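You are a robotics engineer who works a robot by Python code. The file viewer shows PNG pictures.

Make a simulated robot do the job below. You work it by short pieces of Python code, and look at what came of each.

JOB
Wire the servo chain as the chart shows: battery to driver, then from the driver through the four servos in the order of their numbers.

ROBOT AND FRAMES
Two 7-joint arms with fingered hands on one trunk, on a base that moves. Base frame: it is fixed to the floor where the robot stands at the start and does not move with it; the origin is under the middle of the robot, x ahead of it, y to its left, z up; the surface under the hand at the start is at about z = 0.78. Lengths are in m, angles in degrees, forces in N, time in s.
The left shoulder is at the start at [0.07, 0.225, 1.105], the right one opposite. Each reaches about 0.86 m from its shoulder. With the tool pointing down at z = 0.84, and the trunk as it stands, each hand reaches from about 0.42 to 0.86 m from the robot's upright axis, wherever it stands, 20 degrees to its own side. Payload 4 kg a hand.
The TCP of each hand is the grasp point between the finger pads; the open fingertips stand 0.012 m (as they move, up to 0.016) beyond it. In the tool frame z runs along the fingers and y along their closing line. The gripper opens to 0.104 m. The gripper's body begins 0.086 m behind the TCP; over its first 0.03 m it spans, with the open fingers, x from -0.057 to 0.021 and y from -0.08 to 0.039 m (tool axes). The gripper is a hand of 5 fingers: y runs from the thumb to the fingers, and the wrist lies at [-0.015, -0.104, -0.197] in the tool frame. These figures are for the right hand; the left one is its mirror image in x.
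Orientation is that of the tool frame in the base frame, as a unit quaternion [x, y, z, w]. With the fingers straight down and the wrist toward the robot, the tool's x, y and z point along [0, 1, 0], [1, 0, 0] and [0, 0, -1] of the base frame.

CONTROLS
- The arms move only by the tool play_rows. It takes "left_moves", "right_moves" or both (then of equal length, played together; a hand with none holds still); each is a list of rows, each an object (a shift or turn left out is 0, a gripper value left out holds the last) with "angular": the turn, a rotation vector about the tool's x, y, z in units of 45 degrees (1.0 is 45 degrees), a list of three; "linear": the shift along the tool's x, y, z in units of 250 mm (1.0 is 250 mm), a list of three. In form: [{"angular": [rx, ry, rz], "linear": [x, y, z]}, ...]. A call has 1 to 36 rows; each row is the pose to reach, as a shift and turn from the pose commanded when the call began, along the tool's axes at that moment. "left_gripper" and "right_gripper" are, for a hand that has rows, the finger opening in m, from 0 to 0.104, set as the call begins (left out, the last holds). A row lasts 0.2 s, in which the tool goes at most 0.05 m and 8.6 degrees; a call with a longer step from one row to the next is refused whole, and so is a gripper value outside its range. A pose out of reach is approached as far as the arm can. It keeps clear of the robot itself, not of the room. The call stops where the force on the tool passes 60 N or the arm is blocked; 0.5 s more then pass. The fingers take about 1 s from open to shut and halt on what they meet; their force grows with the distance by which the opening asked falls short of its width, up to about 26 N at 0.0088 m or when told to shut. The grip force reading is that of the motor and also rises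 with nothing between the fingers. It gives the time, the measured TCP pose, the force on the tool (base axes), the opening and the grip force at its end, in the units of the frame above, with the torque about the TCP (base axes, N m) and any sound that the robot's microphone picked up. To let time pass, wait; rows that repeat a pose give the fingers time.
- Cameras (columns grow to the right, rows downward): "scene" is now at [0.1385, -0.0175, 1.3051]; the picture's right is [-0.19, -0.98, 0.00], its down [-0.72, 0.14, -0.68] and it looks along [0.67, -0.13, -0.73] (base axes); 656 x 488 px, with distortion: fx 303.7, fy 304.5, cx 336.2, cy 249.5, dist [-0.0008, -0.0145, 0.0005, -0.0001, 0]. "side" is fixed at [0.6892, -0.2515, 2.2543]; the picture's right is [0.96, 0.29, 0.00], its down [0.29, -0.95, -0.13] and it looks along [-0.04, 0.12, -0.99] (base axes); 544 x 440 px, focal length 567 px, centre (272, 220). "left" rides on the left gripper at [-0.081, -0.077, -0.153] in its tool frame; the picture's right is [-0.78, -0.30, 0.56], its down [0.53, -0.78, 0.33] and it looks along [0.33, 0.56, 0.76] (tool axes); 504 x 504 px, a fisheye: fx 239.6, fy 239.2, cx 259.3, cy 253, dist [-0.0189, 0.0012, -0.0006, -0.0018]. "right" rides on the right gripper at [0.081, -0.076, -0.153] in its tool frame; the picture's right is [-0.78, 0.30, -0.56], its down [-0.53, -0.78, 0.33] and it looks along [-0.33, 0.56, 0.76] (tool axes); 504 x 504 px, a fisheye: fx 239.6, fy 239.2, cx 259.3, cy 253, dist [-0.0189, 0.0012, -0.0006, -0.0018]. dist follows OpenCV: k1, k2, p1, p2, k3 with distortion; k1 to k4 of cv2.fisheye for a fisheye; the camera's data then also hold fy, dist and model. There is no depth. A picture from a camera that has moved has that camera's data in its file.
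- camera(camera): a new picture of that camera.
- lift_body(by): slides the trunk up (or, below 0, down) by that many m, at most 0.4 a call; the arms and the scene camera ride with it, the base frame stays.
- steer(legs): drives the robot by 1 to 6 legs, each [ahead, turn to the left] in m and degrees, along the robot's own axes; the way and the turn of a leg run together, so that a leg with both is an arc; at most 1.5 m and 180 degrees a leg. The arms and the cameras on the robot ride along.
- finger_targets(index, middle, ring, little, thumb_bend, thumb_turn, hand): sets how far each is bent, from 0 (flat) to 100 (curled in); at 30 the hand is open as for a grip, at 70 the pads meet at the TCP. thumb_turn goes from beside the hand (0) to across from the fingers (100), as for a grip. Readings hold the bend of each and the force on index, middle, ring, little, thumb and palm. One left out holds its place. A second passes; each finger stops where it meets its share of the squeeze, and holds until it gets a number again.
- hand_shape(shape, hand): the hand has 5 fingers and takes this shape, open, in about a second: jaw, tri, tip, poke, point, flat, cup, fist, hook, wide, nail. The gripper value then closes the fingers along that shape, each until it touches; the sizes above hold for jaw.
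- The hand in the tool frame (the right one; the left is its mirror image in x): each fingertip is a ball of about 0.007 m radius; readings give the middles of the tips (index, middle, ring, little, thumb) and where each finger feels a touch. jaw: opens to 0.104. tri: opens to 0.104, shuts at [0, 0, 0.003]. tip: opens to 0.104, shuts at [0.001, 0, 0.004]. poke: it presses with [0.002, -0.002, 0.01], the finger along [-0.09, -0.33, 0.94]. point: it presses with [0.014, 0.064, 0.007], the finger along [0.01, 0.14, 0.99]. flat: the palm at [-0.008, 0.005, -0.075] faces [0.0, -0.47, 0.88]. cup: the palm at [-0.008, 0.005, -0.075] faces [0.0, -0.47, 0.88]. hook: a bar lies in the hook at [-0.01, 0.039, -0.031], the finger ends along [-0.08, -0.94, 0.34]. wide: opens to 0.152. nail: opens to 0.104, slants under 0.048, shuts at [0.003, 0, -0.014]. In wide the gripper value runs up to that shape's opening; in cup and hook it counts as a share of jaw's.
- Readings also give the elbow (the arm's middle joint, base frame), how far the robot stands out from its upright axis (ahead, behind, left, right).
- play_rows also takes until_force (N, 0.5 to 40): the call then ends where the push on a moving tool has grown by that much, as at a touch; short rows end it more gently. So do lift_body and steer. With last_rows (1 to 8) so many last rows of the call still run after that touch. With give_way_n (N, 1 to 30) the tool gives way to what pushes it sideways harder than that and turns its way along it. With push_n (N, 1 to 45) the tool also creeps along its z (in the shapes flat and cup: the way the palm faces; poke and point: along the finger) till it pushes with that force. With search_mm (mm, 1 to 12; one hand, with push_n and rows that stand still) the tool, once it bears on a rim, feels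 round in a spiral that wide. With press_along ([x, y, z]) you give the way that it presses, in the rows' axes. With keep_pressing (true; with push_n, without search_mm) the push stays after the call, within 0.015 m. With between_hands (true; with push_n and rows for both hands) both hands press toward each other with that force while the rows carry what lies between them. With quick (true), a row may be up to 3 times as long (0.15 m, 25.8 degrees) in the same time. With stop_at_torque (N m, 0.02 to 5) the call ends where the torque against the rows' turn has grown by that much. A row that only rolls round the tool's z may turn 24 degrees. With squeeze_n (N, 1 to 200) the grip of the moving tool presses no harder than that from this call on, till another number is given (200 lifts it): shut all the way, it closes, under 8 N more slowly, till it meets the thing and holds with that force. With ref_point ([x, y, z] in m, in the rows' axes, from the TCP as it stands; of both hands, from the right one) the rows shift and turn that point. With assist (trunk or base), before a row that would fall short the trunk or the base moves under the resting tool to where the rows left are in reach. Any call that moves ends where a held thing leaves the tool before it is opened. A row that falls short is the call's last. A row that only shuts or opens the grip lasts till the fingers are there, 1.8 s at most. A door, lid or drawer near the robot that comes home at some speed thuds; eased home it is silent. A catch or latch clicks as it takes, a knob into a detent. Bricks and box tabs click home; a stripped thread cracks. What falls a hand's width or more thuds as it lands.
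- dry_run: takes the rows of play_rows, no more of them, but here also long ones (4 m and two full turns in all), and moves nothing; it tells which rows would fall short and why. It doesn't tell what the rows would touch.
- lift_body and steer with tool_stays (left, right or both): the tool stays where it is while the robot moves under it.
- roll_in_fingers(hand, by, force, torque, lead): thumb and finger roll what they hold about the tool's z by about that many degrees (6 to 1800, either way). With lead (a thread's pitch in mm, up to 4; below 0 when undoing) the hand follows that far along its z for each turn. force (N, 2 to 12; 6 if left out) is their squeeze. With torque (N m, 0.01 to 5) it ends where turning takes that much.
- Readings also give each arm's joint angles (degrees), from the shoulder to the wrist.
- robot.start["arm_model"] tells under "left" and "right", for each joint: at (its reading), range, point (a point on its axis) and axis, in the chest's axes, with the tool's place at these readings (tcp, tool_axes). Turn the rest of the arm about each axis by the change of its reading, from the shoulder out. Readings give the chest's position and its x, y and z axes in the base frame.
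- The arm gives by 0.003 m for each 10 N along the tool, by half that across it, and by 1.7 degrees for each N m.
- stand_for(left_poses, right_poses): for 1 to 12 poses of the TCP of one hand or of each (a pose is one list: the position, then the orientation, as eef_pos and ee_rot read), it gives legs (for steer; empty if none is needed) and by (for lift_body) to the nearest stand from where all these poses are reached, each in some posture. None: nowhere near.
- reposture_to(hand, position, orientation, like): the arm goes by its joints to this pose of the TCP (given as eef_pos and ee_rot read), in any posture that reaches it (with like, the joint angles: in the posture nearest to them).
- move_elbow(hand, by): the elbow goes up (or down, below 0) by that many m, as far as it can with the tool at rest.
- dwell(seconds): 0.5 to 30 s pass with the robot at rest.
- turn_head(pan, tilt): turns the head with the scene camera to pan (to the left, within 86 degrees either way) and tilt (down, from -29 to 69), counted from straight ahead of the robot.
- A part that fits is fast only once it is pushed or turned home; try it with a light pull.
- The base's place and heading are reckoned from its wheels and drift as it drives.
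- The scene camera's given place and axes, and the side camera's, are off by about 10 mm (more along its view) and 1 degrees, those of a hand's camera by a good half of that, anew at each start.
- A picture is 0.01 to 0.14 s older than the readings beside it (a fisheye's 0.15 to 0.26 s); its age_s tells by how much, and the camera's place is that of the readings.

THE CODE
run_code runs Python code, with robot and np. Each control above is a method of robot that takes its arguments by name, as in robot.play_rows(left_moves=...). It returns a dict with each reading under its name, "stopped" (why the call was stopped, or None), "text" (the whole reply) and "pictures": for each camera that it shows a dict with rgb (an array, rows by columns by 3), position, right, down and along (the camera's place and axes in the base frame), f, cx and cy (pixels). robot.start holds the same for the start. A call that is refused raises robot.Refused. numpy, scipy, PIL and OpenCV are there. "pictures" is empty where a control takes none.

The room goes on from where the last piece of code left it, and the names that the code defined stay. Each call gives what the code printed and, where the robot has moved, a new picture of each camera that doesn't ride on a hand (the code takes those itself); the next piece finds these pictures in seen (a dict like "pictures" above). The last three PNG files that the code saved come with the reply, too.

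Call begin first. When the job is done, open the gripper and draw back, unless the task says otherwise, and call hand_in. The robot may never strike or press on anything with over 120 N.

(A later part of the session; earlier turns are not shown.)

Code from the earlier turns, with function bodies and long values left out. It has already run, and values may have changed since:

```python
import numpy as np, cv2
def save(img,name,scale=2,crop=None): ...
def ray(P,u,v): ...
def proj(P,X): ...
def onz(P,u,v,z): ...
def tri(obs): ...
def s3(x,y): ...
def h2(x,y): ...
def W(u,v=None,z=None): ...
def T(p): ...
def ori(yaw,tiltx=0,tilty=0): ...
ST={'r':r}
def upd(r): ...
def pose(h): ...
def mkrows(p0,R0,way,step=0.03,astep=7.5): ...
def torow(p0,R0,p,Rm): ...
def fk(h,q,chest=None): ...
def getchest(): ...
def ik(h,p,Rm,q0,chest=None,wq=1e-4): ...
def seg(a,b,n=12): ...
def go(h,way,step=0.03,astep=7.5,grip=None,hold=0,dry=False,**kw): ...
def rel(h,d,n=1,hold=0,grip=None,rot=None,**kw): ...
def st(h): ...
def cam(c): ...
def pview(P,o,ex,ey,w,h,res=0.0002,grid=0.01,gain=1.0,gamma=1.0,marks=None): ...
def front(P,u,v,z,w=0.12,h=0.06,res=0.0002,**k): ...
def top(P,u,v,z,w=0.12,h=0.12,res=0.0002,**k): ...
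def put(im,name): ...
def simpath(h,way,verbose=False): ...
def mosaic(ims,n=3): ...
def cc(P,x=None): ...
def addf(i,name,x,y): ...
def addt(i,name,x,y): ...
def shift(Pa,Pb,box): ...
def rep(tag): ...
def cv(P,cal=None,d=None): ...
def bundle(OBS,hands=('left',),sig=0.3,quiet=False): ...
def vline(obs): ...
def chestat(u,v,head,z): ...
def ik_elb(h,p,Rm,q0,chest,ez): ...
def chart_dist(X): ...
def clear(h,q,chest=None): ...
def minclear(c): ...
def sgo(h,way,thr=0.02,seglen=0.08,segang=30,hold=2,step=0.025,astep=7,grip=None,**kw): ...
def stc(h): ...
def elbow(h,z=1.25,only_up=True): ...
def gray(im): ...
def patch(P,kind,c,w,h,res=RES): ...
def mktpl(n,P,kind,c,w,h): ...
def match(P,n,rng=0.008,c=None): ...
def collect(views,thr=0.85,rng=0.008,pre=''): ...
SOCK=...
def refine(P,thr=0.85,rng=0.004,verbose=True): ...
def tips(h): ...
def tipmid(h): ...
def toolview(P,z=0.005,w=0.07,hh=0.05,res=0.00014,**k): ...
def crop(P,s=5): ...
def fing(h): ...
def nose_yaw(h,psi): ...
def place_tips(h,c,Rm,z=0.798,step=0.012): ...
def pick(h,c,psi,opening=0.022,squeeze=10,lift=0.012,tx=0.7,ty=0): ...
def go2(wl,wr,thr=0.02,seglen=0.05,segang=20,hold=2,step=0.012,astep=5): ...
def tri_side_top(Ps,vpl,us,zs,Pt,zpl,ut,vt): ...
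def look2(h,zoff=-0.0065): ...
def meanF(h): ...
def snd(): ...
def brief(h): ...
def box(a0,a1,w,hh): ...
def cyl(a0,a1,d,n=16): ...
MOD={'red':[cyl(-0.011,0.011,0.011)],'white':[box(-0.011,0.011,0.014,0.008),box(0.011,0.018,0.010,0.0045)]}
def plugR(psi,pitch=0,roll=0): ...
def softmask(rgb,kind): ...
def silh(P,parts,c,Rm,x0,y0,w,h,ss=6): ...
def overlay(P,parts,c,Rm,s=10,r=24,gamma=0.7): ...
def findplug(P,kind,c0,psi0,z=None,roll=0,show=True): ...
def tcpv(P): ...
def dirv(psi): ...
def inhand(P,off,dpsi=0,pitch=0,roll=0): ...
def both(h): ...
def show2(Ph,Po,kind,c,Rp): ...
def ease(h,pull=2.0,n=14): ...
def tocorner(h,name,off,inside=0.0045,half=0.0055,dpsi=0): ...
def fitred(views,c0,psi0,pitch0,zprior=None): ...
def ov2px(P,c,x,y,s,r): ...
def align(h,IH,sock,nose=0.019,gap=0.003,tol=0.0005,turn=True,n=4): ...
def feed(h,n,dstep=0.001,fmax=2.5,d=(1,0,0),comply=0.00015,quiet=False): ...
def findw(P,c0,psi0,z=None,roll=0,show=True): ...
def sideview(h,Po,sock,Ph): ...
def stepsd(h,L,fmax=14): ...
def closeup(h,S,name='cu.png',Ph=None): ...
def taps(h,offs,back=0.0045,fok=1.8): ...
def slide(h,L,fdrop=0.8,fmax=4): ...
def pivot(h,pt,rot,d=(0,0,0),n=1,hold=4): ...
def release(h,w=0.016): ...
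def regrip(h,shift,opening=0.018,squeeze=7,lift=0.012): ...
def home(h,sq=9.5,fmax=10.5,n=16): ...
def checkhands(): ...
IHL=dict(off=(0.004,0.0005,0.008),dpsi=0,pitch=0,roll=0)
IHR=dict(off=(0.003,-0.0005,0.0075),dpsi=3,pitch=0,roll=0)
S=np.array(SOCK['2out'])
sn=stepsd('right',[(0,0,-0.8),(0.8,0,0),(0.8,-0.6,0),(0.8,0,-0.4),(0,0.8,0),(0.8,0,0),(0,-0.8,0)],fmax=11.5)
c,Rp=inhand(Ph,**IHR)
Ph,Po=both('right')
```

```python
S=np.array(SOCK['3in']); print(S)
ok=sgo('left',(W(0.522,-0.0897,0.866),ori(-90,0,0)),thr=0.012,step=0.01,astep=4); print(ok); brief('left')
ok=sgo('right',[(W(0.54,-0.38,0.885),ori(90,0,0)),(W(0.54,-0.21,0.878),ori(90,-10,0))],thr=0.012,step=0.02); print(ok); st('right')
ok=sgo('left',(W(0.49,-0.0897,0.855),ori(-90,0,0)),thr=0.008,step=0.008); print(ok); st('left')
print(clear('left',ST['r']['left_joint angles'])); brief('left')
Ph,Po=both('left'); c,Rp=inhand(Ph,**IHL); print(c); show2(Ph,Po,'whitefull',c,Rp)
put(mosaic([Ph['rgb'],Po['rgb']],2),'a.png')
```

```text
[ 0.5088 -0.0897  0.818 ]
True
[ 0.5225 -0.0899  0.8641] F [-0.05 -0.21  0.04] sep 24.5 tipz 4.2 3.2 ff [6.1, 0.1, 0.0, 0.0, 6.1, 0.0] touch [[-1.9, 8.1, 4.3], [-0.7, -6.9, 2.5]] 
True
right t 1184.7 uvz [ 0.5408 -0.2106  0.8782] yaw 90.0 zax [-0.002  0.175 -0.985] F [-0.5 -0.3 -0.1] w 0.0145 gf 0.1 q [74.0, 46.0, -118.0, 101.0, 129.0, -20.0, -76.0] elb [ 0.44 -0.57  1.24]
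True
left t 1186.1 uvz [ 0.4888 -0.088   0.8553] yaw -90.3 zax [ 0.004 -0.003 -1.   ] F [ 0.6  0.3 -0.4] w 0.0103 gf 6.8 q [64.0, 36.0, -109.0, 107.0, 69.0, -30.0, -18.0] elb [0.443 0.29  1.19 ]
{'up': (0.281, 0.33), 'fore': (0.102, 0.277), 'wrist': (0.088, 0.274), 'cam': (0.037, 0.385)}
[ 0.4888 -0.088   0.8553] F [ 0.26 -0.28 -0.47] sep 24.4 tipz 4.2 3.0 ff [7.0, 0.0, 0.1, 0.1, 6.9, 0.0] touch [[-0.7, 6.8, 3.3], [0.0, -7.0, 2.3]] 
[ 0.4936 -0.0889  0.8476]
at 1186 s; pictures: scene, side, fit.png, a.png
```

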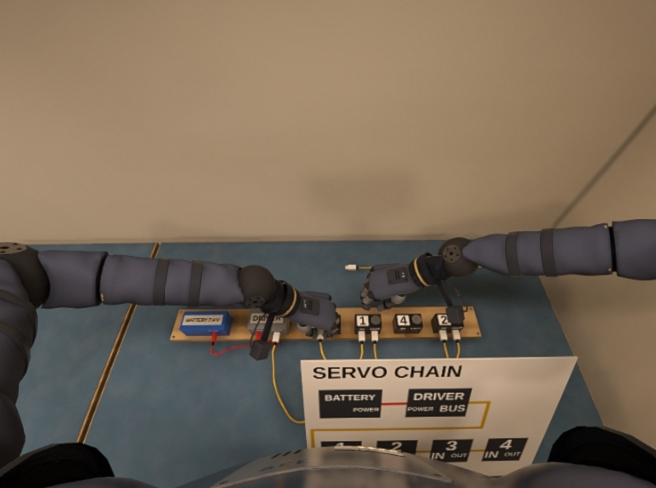

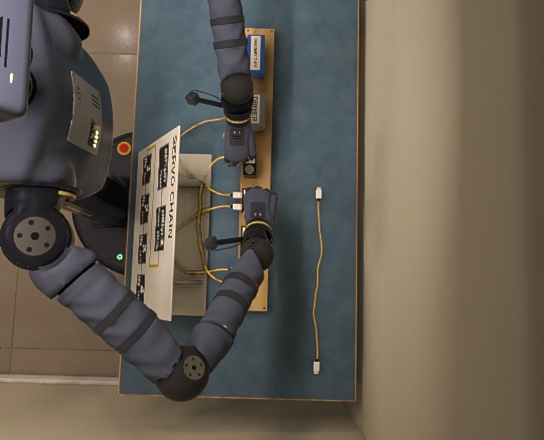

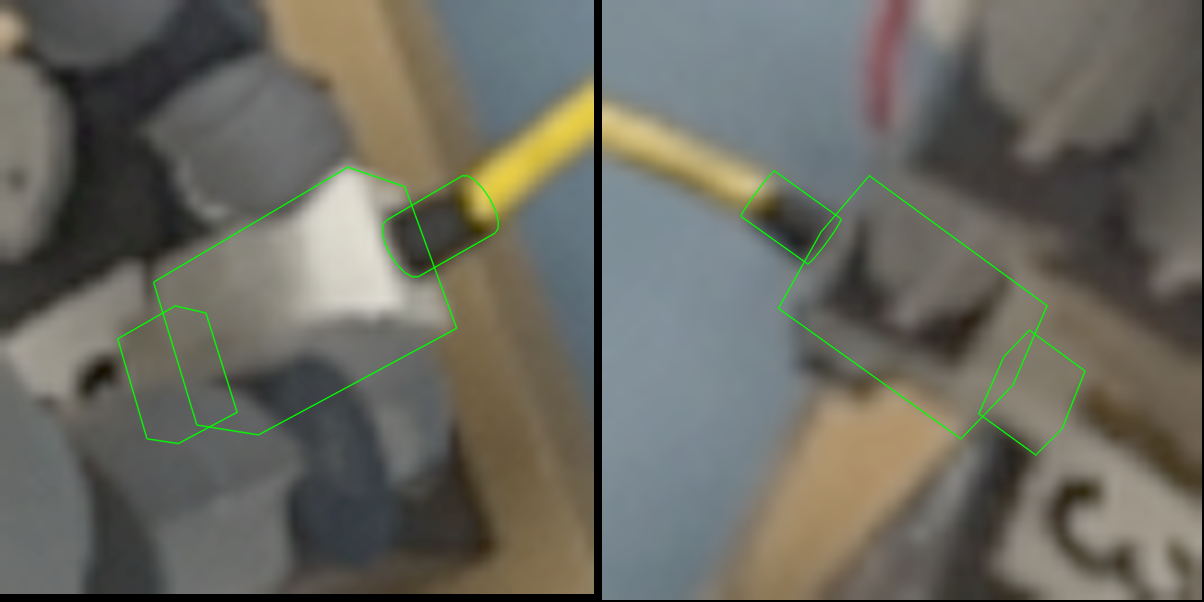

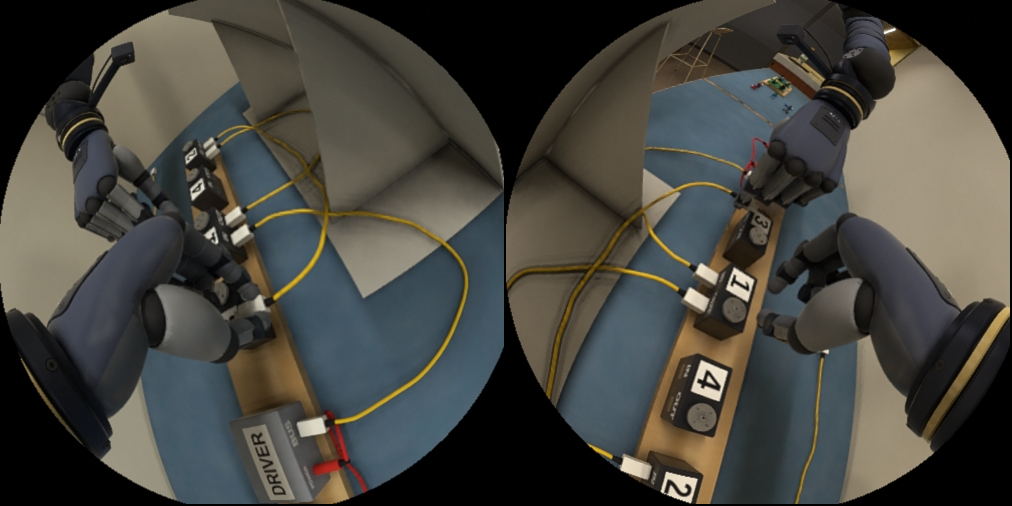

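```python
IHL=dict(off=(0.004,0.0003,0.008),dpsi=0,pitch=0,roll=0)
r=rel('left',[-0.008,0,-0.007],n=3,hold=1,until_force=3); brief('left')
r=rel('left',[0,0,-0.022],n=6,hold=3,until_force=2.5); brief('left')
P=align('left',IHL,S,nose=0.018,gap=0.003)
Ph,Po=both('left'); c,Rp=inhand(Ph,**IHL); print(c); show2(Ph,Po,'whitefull',c,Rp); closeup('left',S,Ph=Ph); brief('left')
```

```text
[ 0.4813 -0.0887  0.8487] F None sep 24.4 tipz 4.2 3.0 ff [6.9, 0.0, 0.0, 0.1, 6.9, 0.0] touch [[-1.3, 6.8, 4.2], [-0.2, -6.7, 2.9]] 
[ 0.4807 -0.0882  0.8277] F [-0.08  0.04 -0.25] sep 24.4 tipz 4.2 3.0 ff [6.9, 0.0, 0.1, 0.0, 6.9, 0.0] touch [[-1.1, 7.1, 4.3], [-1.3, -6.9, 2.8]] 
nose [ 0.5053 -0.0895  0.8181] err [ 0.5 -0.2 -0.1] turn [ 0. -0.  0.]
[ 0.4873 -0.0894  0.8182]
[ 0.4833 -0.0885  0.8269] F [-0.27  0.35 -0.13] sep 25.3 tipz 4.2 4.0 ff [6.5, 0.0, 0.0, 0.0, 6.7, 0.0] touch [[-0.2, 7.5, 4.5], [-1.0, -6.9, 3.2]]
at 1192 s; pictures: scene, side, fit.png, cu.png
```

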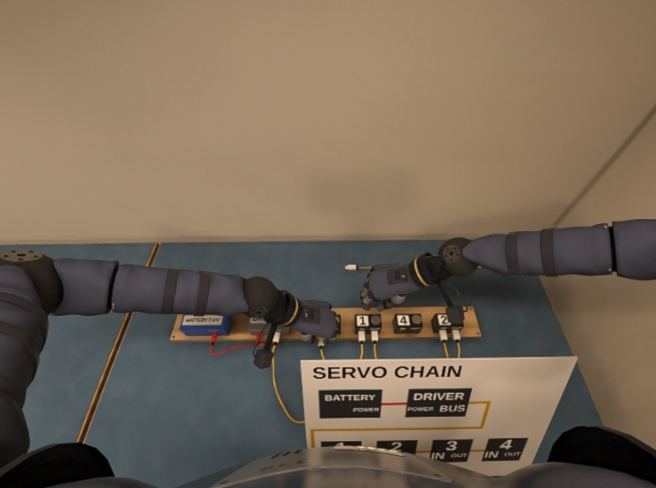

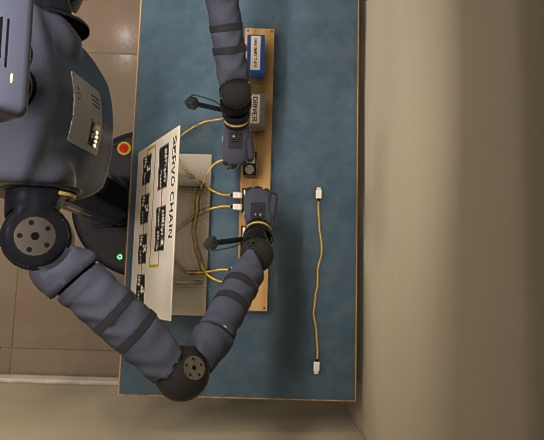

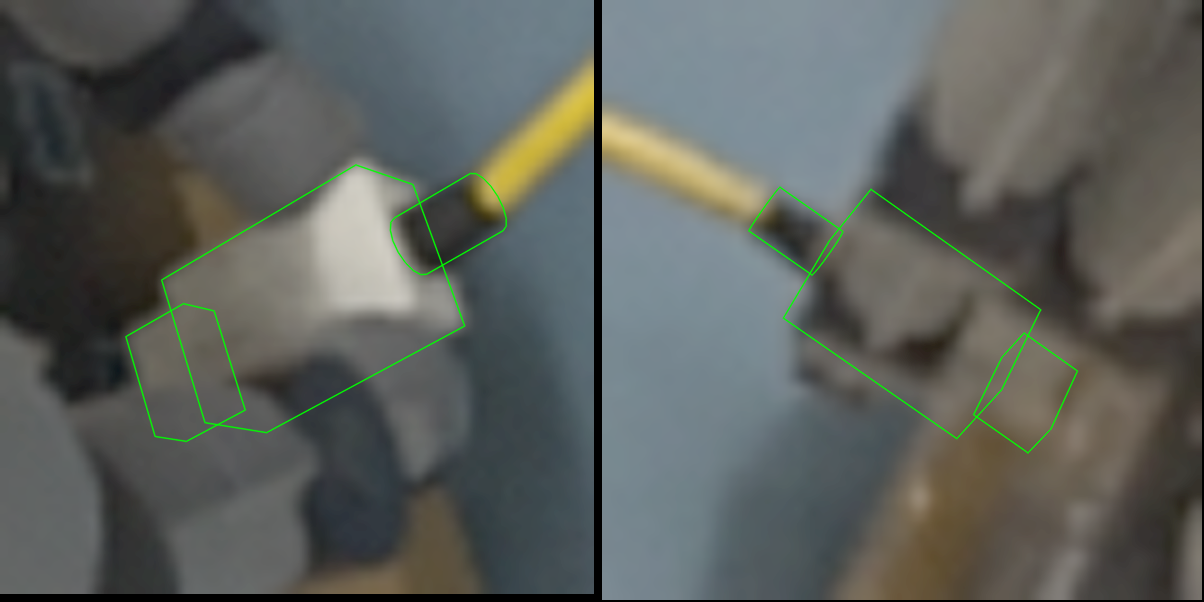

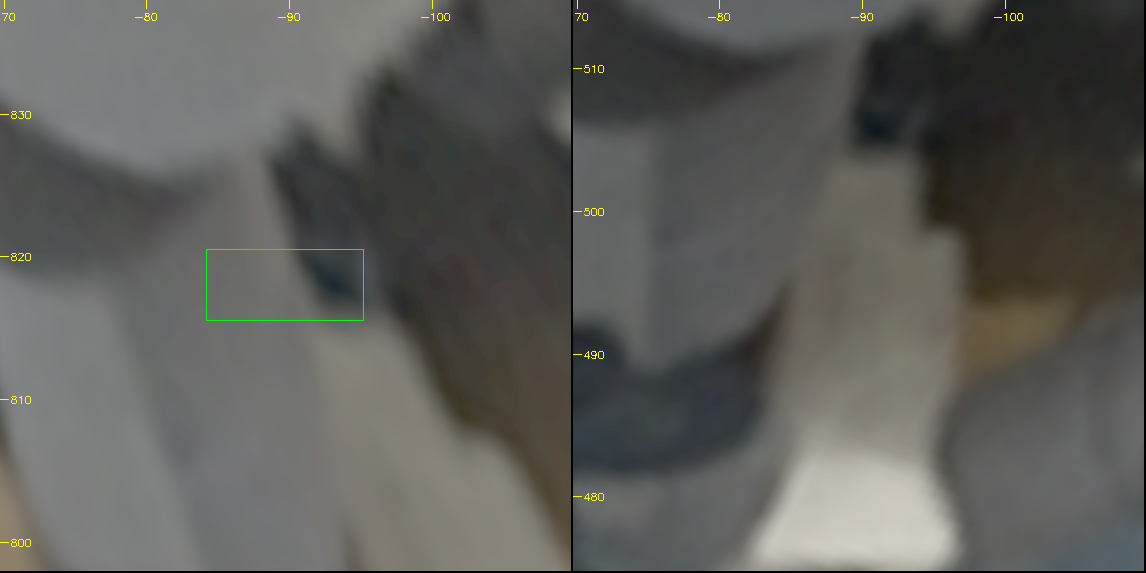

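```python
sn=stepsd('left',[(1,0.2,0)]+[(1,0,0)]*9,fmax=1.8)
Ph=closeup('left',S,'cu0.png'); c,Rp=inhand(Ph,**IHL); print(c,c+0.018*Rp[:,0])
sn=stepsd('left',[(0.5,0,0.6),(0,-0.8,0),(0.5,0,-0.6),(0,0.8,0),(0.5,0.8,0),(0,0,-0.5),(0.5,-0.8,0),(0.5,0,0.3)],fmax=4.8)
Ph,Po=both('left'); c,Rp=inhand(Ph,**IHL); print(c,c+0.018*Rp[:,0]); closeup('left',S,Ph=Ph); brief('left'); put(sideview('left',Po,S,Ph),'sv.png')
```

```text
(1, 0.2, 0) [ 0.4855 -0.0873  0.8256] [0.11 0.03 0.07] [6.6, 0.1, 0.0, 0.0, 6.6, 0.0] 
(1, 0, 0) [ 0.4857 -0.0874  0.8255] [ 0.08  0.12 -0.05] [7.0, 0.0, 0.0, 0.1, 7.0, 0.0] 
(1, 0, 0) [ 0.4857 -0.0868  0.825 ] [ 0.1  -0.27 -0.13] [7.0, 0.0, 0.0, 0.1, 7.1, 0.1] 
(1, 0, 0) [ 0.4874 -0.0892  0.8242] [-0.9   0.05 -0.37] [7.1, 0.1, 0.1, 0.0, 7.0, 0.0] 
(1, 0, 0) [ 0.4879 -0.0884  0.8252] [-1.37 -0.15 -0.17] [7.5, 0.0, 0.0, 0.0, 6.8, 0.1] 
(1, 0, 0) [ 0.4881 -0.0871  0.8254] [-2.11 -0.14 -0.06] [7.3, 0.0, 0.0, 0.0, 6.9, 0.0] 
[ 0.4925 -0.0883  0.8167] [ 0.5105 -0.0885  0.8168]
(0.5, 0, 0.6) [ 0.4887 -0.0893  0.8263] [-2.32 -0.24 -0.03] [6.9, 0.1, 0.1, 0.1, 7.1, 0.0] 
(0, -0.8, 0) [ 0.4887 -0.0894  0.8262] [-2.16 -0.12 -0.51] [6.9, 0.1, 0.0, 0.1, 7.1, 0.0] 
(0.5, 0, -0.6) [ 0.4901 -0.0886  0.8252] [-2.8   0.35  0.1 ] [7.0, 0.0, 0.0, 0.0, 7.1, 0.0] 
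(0, 0.8, 0) [ 0.4893 -0.0874  0.8248] [-2.76 -0.13  0.26] [7.1, 0.1, 0.0, 0.1, 6.9, 0.0] 
(0.5, 0.8, 0) [ 0.4889 -0.0882  0.8248] [-3.55 -0.85  0.36] [7.7, 0.0, 0.0, 0.1, 6.8, 0.0] 
(0, 0, -0.5) [ 0.4889 -0.0882  0.8248] [-3.49 -0.92  0.17] [7.6, 0.1, 0.0, 0.0, 6.8, 0.1] 
(0.5, -0.8, 0) [ 0.4892 -0.0887  0.8245] [-4.59  0.09  0.49] [7.3, 0.1, 0.1, 0.0, 7.0, 0.0] 
(0.5, 0, 0.3) [ 0.4893 -0.0884  0.8247] [-4.41 -0.47  0.22] [7.7, 0.0, 0.1, 0.0, 6.9, 0.1] 
[ 0.4941 -0.0885  0.8171] [ 0.5121 -0.0887  0.817 ]
[ 0.4893 -0.0884  0.8247] F [-4.41 -0.47  0.22] sep 23.4 tipz 4.3 2.4 ff [7.7, 0.0, 0.1, 0.0, 6.9, 0.1] touch [[-1.1, 6.6, 4.0], [-0.8, -6.2, 2.9]]
at 1204 s; pictures: scene, side, cu0.png, cu.png, sv.png
```

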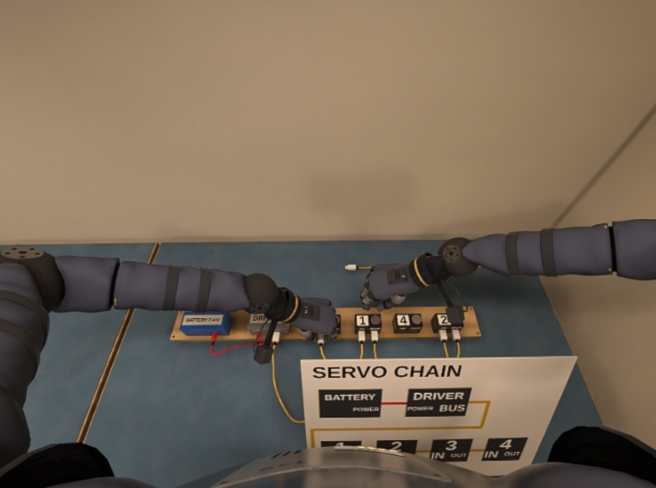

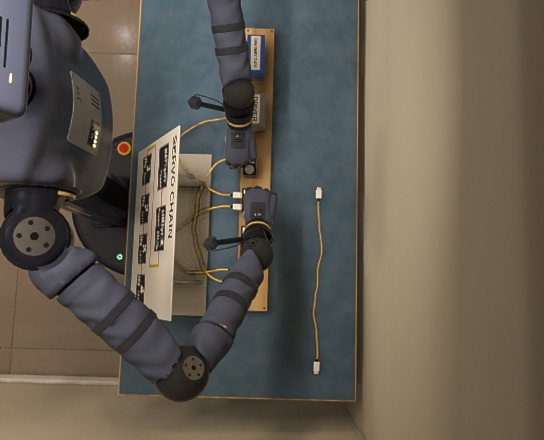

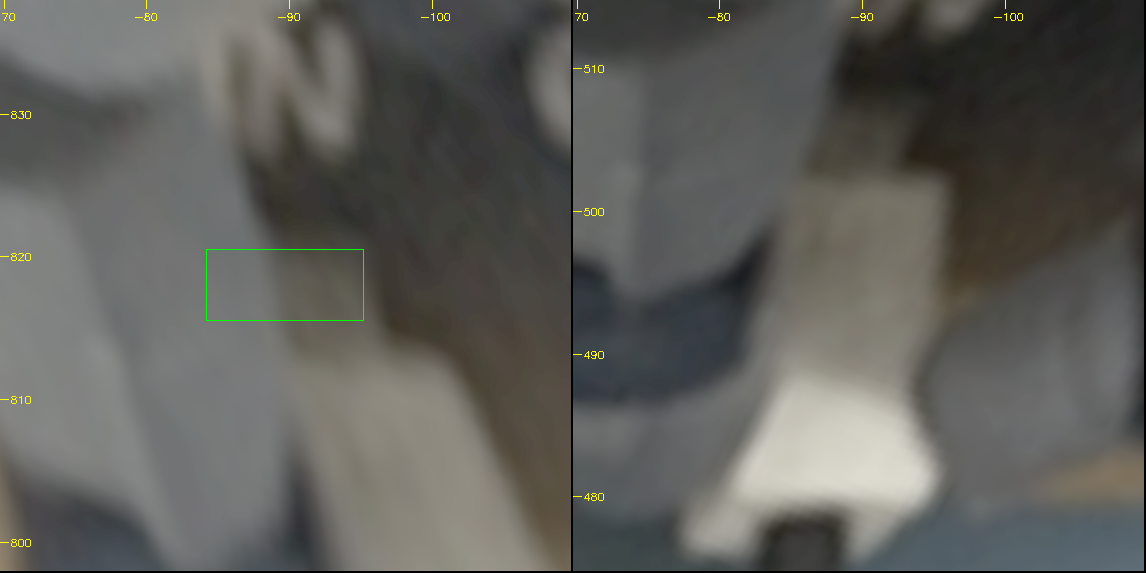

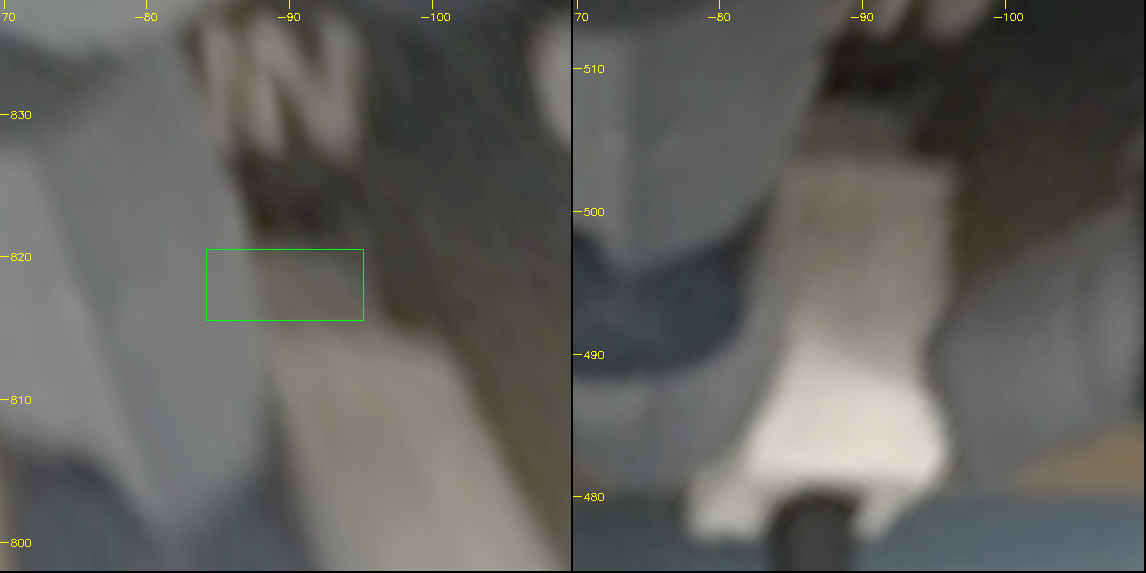

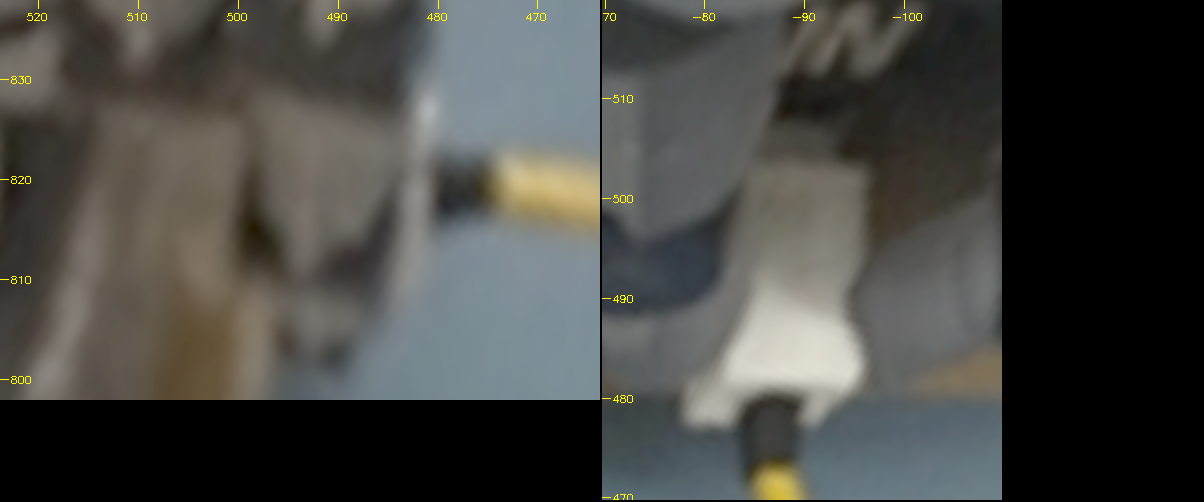

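```python
sn=home('left',sq=10,fmax=11,n=18)
Ph,Po=both('left'); c,Rp=inhand(Ph,**IHL); print(sn,c); closeup('left',S,Ph=Ph); brief('left'); put(sideview('left',Po,S,Ph),'sv.png')
```

```text
[ 0.4894 -0.0881  0.8247] F [-4.13 -0.68  0.33] sep 23.0 tipz 3.7 2.1 ff [9.4, 0.0, 0.0, 0.0, 8.9, 0.0] touch [[-1.0, 7.2, 3.5], [-1.0, -6.1, 1.6]] 
(0.9, 0, 0) [ 0.4897 -0.088   0.8264] [-4.66 -0.18  0.69] [9.2, 0.1, 0.0, 0.1, 9.1, 0.0] 
(0.9, 0, 0) [ 0.4914 -0.088   0.827 ] [-5.59  0.34  1.15] [9.3, 0.1, 0.0, 0.0, 9.6, 0.0] 
(0.9, 0, 0) [ 0.491  -0.0882  0.8266] [-6.81 -0.12  1.33] [9.4, 0.1, 0.0, 0.0, 9.6, 0.0] 
(0.9, 0, 0) [ 0.4912 -0.0881  0.827 ] [-7.27 -0.9   0.91] [9.8, 0.0, 0.0, 0.0, 9.0, 0.0] 
(0.9, 0, 0) [ 0.4922 -0.0879  0.8251] [-7.72  0.01  1.75] [9.3, 0.1, 0.0, 0.0, 9.6, 0.0] 
(0.9, 0, 0) [ 0.4933 -0.0884  0.8267] [-8.4  -0.15  1.82] [9.4, 0.0, 0.1, 0.1, 9.7, 0.0] 
(0.9, 0, 0) [ 0.4933 -0.0884  0.8267] [-8.49  0.14  1.58] [9.3, 0.1, 0.0, 0.1, 9.7, 0.0] 
(0.9, 0, 0) [ 0.4937 -0.0882  0.8271] [-9.18 -0.19  1.36] [9.7, 0.0, 0.1, 0.0, 9.7, 0.0] 
(0.9, 0, 0) [ 0.4956 -0.0896  0.8257] [-10.34  -0.37   1.69] [9.9, 0.1, 0.0, 0.0, 9.7, 0.0] 
(0, -1, 0) [ 0.4961 -0.09    0.8254] [-7.5   0.23  1.06] [8.8, 0.0, 0.0, 0.1, 9.9, 0.0] ['heard: snap']
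True [ 0.5006 -0.0903  0.8177]
[ 0.4961 -0.09    0.8254] F [-7.5   0.23  1.06] sep 23.5 tipz 3.7 2.3 ff [8.8, 0.0, 0.0, 0.1, 9.9, 0.0] touch [[-1.9, 7.4, 3.3], [-1.2, -7.0, 2.9]] ['heard: snap']
at 1215 s; pictures: scene, side, cu.png, sv.png
```

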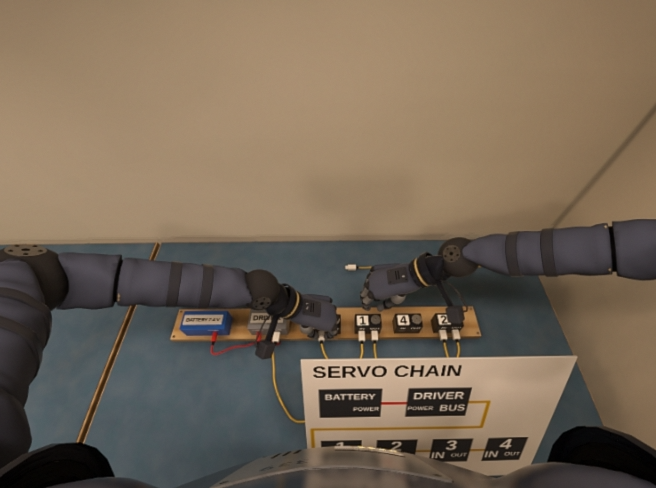

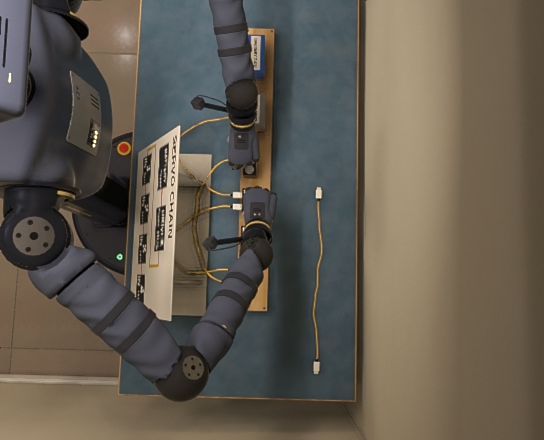

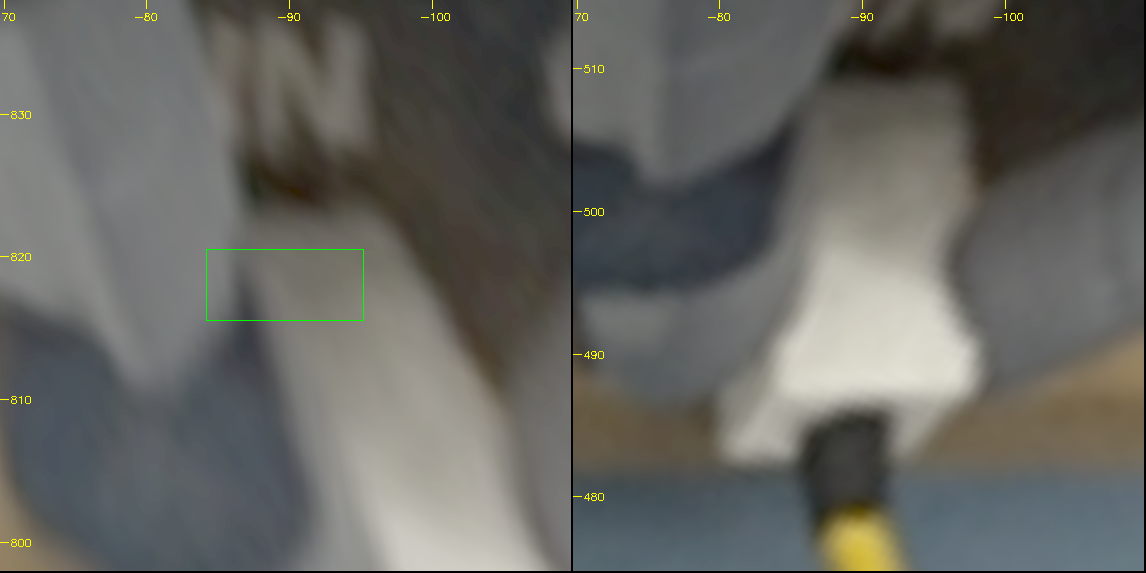

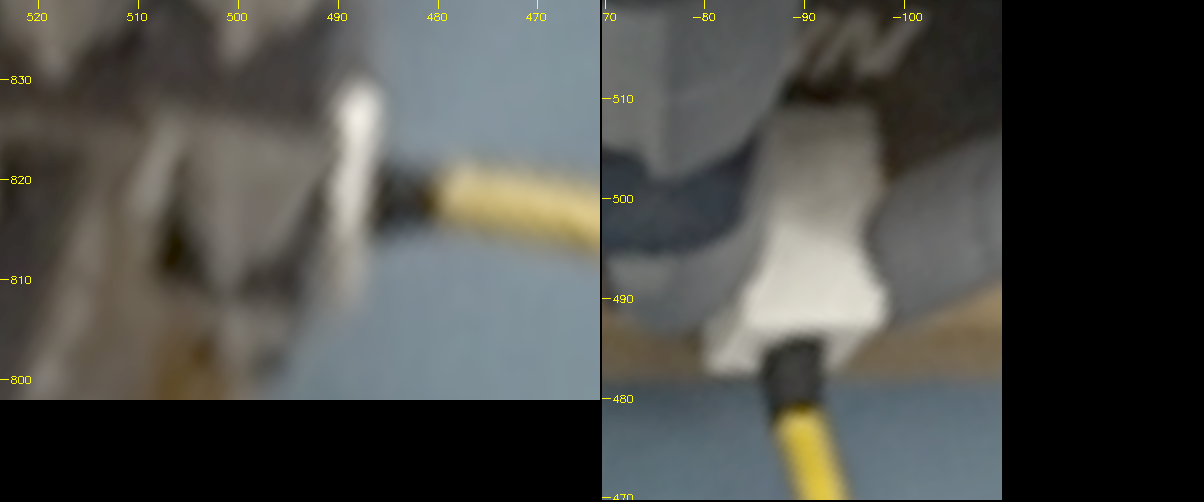

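```python
ease('left')
if abs(meanF('left')[0])<1.5: release('left',0.015)
Ph,Po=both('left'); put(top(Ph,0.46,-0.14,0.8225,0.18,0.13,0.0002,gamma=0.7),'a.png'); st('left')
```

```text
[ 0.493  -0.0877  0.8241] F [ 3.56  1.05 -0.72] sep 23.8 tipz 4.1 2.0 ff [8.0, 0.0, 0.0, 0.0, 9.0, 0.0] touch [[-0.6, 7.1, 4.1], [1.0, -7.5, 3.0]] 
[ 0.4943 -0.0884  0.8249] F [ 0.06  0.59 -0.07] sep 24.0 tipz 4.1 1.7 ff [8.4, 0.0, 0.0, 0.1, 8.7, 0.0] touch [[-0.7, 7.1, 4.1], [-1.7, -7.1, 2.9]] 
[ 0.4948 -0.0884  0.825 ] F [-0.32  0.1   0.27] sep 28.4 tipz 4.5 3.7 ff [0.2, 0.0, 0.0, 0.0, 0.2, 0.0] touch [None, None] 
[ 0.4946 -0.0884  0.8389] F [-0.02  0.09  0.09] sep 30.5 tipz 4.1 1.9 ff [0.1, 0.1, 0.0, 0.0, 0.1, 0.1] touch [None, None] 
[ 0.5223 -0.0892  0.8679] F [ 0.32  0.5  -0.13] sep 30.5 tipz 4.1 1.9 ff [0.0, 0.1, 0.0, 0.1, 0.1, 0.1] touch [None, None] 
left t 1224.5 uvz [ 0.5223 -0.0892  0.8679] yaw -90.3 zax [ 0.002 -0.002 -1.   ] F [-0.3 -0.6 -0.9] w 0.0171 gf 0.0 q [68.0, 35.0, -109.0, 103.0, 80.0, -30.0, -26.0] elb [0.452 0.28  1.205]
at 1225 s; pictures: scene, side, a.png
```

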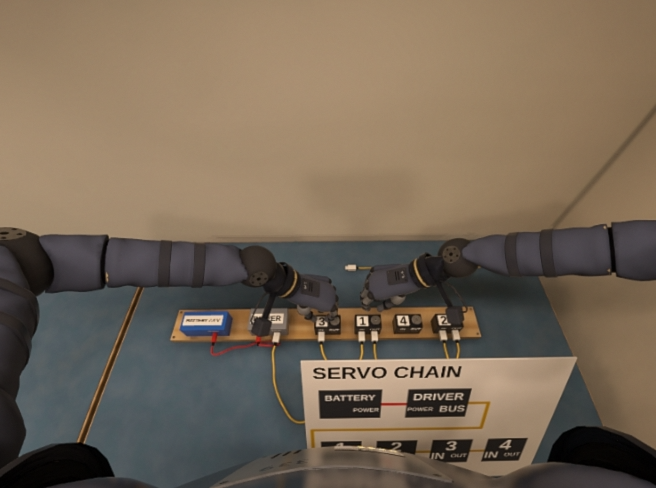

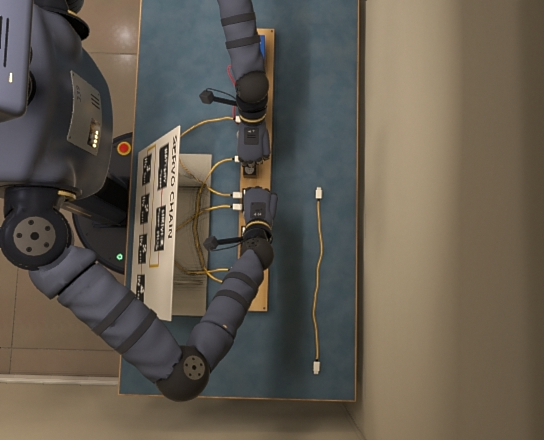

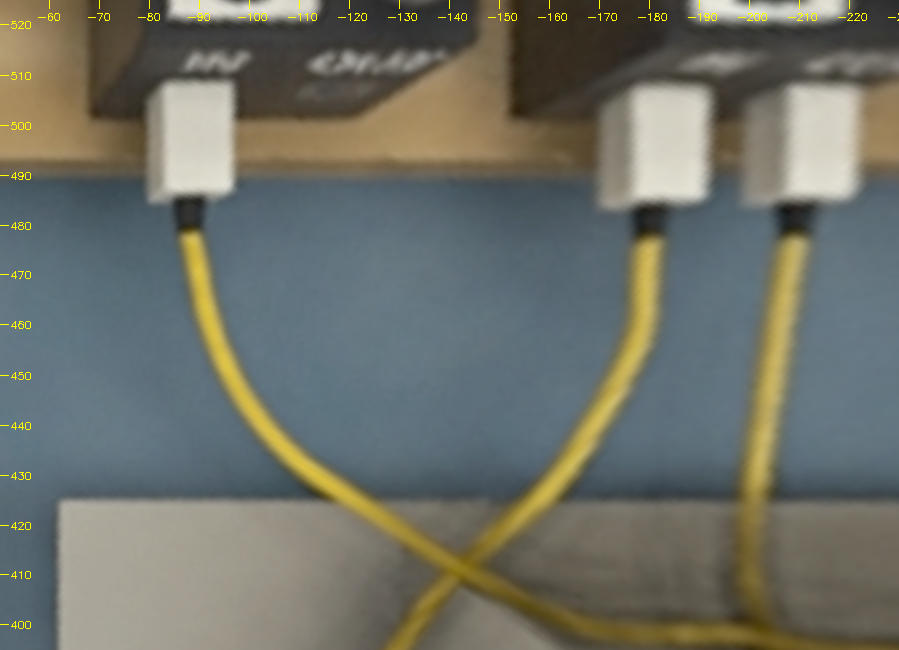

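```python
ok=go2((W(0.60,-0.08,0.92),ori(-60,0,0)),(W(0.62,-0.36,0.92),ori(60,0,0))); print(ok)
wr=[(W(0.69,-0.55,0.88),ori(20,0,0)),(W(0.707,-0.612,0.828),ori(2,0,0))]
wl=[(W(0.68,-0.13,0.89),ori(-20,0,0)),(W(0.709,-0.171,0.83),ori(0,0,0))]
print(simpath('right',wr+[(W(0.707,-0.612,0.79),ori(2,0,0))])); print(simpath('left',wl+[(W(0.709,-0.171,0.79),ori(0,0,0))]))
ok=sgo('right',wr,grip=0.024); print(ok); st('right')
P=cv(cam('right')); cR,psiR=findw(P,(0.707,-0.612),-88,show=False); a=overlay(P,MOD['white'],cR,plugR(psiR))
ok=sgo('left',wl,grip=0.024); print(ok); st('left')
P=cv(cam('left')); cL,psiL=findw(P,(0.709,-0.171),90,show=False); b=overlay(P,MOD['white'],cL,plugR(psiL))
put(mosaic([b,a],2),'fit.png')
```

```text
True
({'up': (0.137, 0.091), 'fore': (0.125, 0.101), 'wrist': (0.16, 0.089), 'cam': (0.108, 0.164)}, array([  62.,   55., -113.,   54.,  130.,   -7.,  -28.]), np.float64(0.0))
({'up': (0.122, 0.305), 'fore': (0.096, 0.175), 'wrist': (0.152, 0.088), 'cam': (0.102, 0.159)}, array([ 49.,   0., -87.,  57.,  15., -58.,  78.]), np.float64(0.0))
True
right t 1234.8 uvz [ 0.7093 -0.6119  0.8285] yaw 2.1 zax [ 0.005  0.004 -1.   ] F [ 0.6  0.3 -1. ] w 0.0227 gf 0.0 q [72.0, 58.0, -123.0, 62.0, 119.0, -6.0, -13.0] elb [ 0.389 -0.611  1.248]
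plug [ 0.7058 -0.611   0.7843] psi -90.2
True
left t 1238.4 uvz [ 0.7077 -0.1701  0.8319] yaw 0.2 zax [ 0.001 -0.002 -1.   ] F [ 0.  -0.3  0.2] w 0.0255 gf 0.1 q [51.0, 3.0, -84.0, 65.0, 16.0, -64.0, 76.0] elb [0.45  0.109 1.109]
plug [ 0.7062 -0.1691  0.7843] psi 86.4
at 1238 s; pictures: scene, side, fit.png
```

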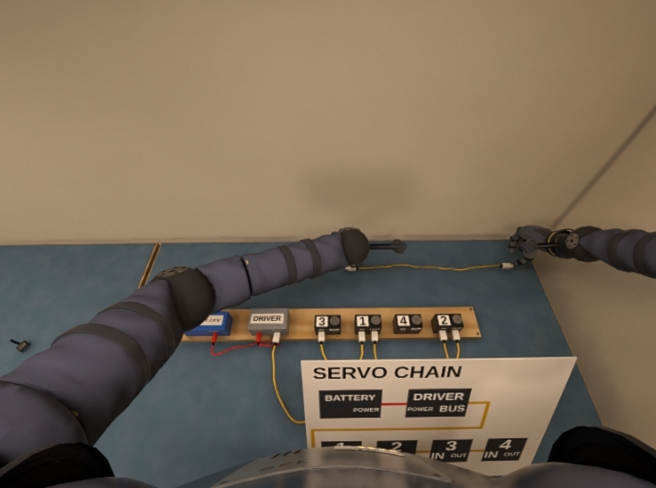

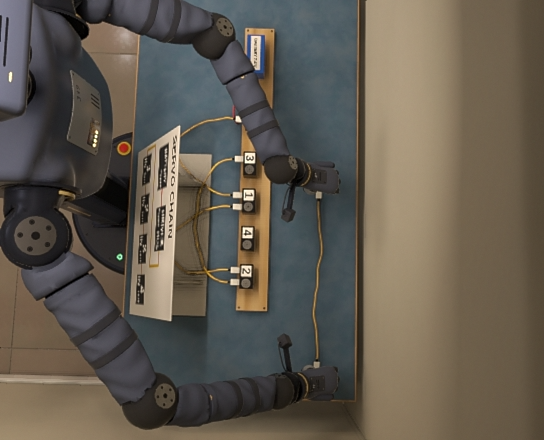

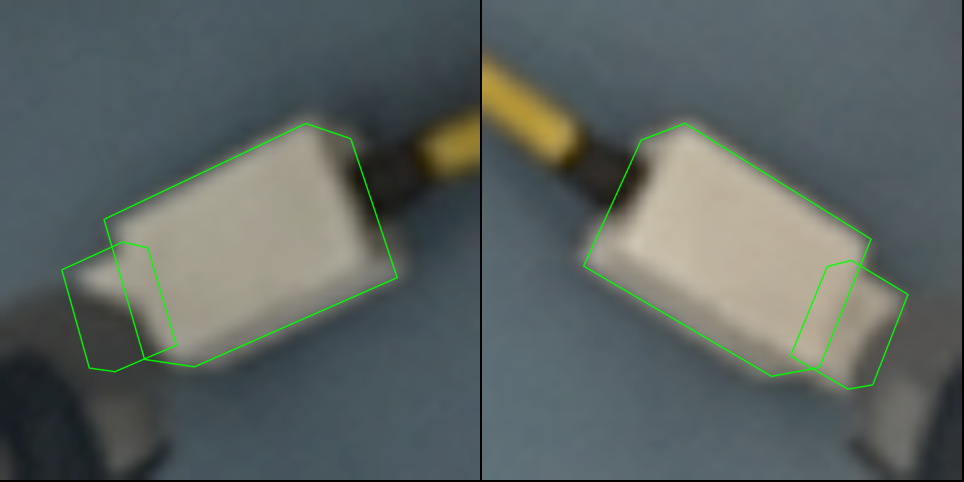

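```python
PL=pick('left',cL-0.003*dirv(psiL)+[-0.0003,0,0],88,opening=0.024,squeeze=7,tx=0)
brief('left')
PR=pick('right',cR-0.0035*dirv(psiR),psiR,opening=0.024,squeeze=7,tx=0)
brief('right')
IHL=dict(off=(0.003,-0.0005,0.008),dpsi=0,pitch=0,roll=0); IHR=dict(off=(0.002,-0.0005,0.0075),dpsi=0,pitch=0,roll=0)
checkhands()
```

```text
STOPPED: stopped in row 10 (left hand): the force on the tool changed by as much as was asked; the commanded pose now lies on the row's line, as far along as the tool got
left t 1243.5 uvz [ 0.7043 -0.1714  0.7915] yaw -2.0 zax [ 0.002  0.001 -1.   ] F [-0.7 -0.2  1. ] w 0.0256 gf 0.0 q [49.0, 1.0, -86.0, 58.0, 14.0, -57.0, 76.0] elb [0.45  0.093 1.1  ]
  tips [0.0, 0.0188, 0.0037] [0.0, -0.0198, 0.0025] forces [0.8, 0.1, 0.1, 0.0, 0.0, 0.0] bend [61.0, 93.0, 95.0, 96.0, 60.0, 100.0] w 0.0256 gf 0.0 touch [[-0.0032, 0.0204, 0.0123], None, None, None, None]
left t 1246.3 uvz [ 0.7054 -0.1727  0.7921] yaw -1.9 zax [ 0.004  0.001 -1.   ] F [1.6 0.7 3.2] w 0.0061 gf 7.4 q [49.0, 1.0, -86.0, 58.0, 14.0, -57.0, 76.0] elb [0.447 0.092 1.1  ]
  tips [-0.0007, 0.0103, 0.0053] [0.0, -0.0127, 0.0041] forces [10.7, 0.0, 0.1, 0.0, 7.6, 0.0] bend [65.0, 99.0, 100.0, 100.0, 66.0, 100.0] w 0.0061 gf 7.4 touch [[-0.0012, 0.0089, 0.0071], None, None, None, [0.0, -0.0076, 0.0028]]
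left t 1248.0 uvz [ 0.7041 -0.171   0.8049] yaw -2.0 zax [ 0.     0.003 -1.   ] F [-0.2  0.3  0.1] w 0.0062 gf 7.3 q [49.0, 2.0, -86.0, 61.0, 15.0, -59.0, 76.0] elb [0.449 0.1   1.101]
  tips [-0.0007, 0.0103, 0.0053] [0.0, -0.0127, 0.0041] forces [7.7, 0.0, 0.0, 0.0, 7.8, 0.0] bend [65.0, 100.0, 100.0, 100.0, 66.0, 100.0] w 0.0062 gf 7.3 touch [[-0.0007, 0.006, 0.0047], None, None, None, [0.0004, -0.0082, 0.0031]]
[ 0.7041 -0.171   0.8049] F [-0.03  0.1   0.13] sep 23.0 tipz 5.3 4.1 ff [7.7, 0.0, 0.0, 0.0, 7.8, 0.0] touch [[-0.7, 6.0, 4.7], [0.4, -8.2, 3.1]] 
STOPPED: stopped in row 10 (right hand): the force on the tool changed by as much as was asked; the commanded pose now lies on the row's line, as far along as the tool got
right t 1252.0 uvz [ 0.707  -0.6081  0.7939] yaw 0.0 zax [ 0.002 -0.006 -1.   ] F [ 0.6 -0.6  1.1] w 0.023 gf 0.0 q [66.0, 54.0, -122.0, 56.0, 119.0, -3.0, -10.0] elb [ 0.395 -0.6    1.222]
  tips [0.0003, 0.0181, 0.0035] [0.0003, -0.0201, 0.0032] forces [0.8, 0.0, 0.0, 0.1, 0.0, 0.0] bend [60.0, 93.0, 95.0, 96.0, 61.0, 100.0] w 0.023 gf 0.0 touch [[0.0029, 0.0195, 0.0137], None, None, None, None]
right t 1254.9 uvz [ 0.7068 -0.608   0.7919] yaw -0.1 zax [ 0.005 -0.006 -1.   ] F [ 0.2 -0.8  3.2] w 0.0083 gf 6.4 q [66.0, 54.0, -122.0, 56.0, 119.0, -3.0, -10.0] elb [ 0.394 -0.6    1.221]
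  tips [0.0004, 0.0128, 0.0049] [0.0005, -0.0124, 0.0019] forces [9.3, 0.0, 0.0, 0.0, 6.3, 0.0] bend [65.0, 99.0, 100.0, 100.0, 66.0, 100.0] w 0.0083 gf 6.4 touch [[0.002, 0.0089, 0.0068], None, None, None, [0.0001, -0.0069, 0.0026]]
right t 1256.5 uvz [ 0.7067 -0.6091  0.8032] yaw -0.1 zax [ 0.002 -0.006 -1.   ] F [ 0.6 -0.2 -0.1] w 0.0082 gf 6.9 q [71.0, 54.0, -128.0, 59.0, 119.0, -2.0, -7.0] elb [ 0.403 -0.601  1.235]
  tips [0.0004, 0.0128, 0.0049] [0.0019, -0.0126, 0.0035] forces [6.8, 0.0, 0.0, 0.1, 6.9, 0.1] bend [65.0, 100.0, 100.0, 100.0, 66.0, 100.0] w 0.0082 gf 6.9 touch [[0.0007, 0.0063, 0.005], None, None, None, [0.0009, -0.0077, 0.0033]]
[ 0.7067 -0.6091  0.8032] F [-0.12 -0.04  0.1 ] sep 25.4 tipz 4.9 3.5 ff [6.8, 0.0, 0.0, 0.1, 6.9, 0.1] touch [[0.7, 6.3, 5.0], [0.9, -7.7, 3.3]]
at 1257 s; pictures: scene, side, pick.png, fit.png
```

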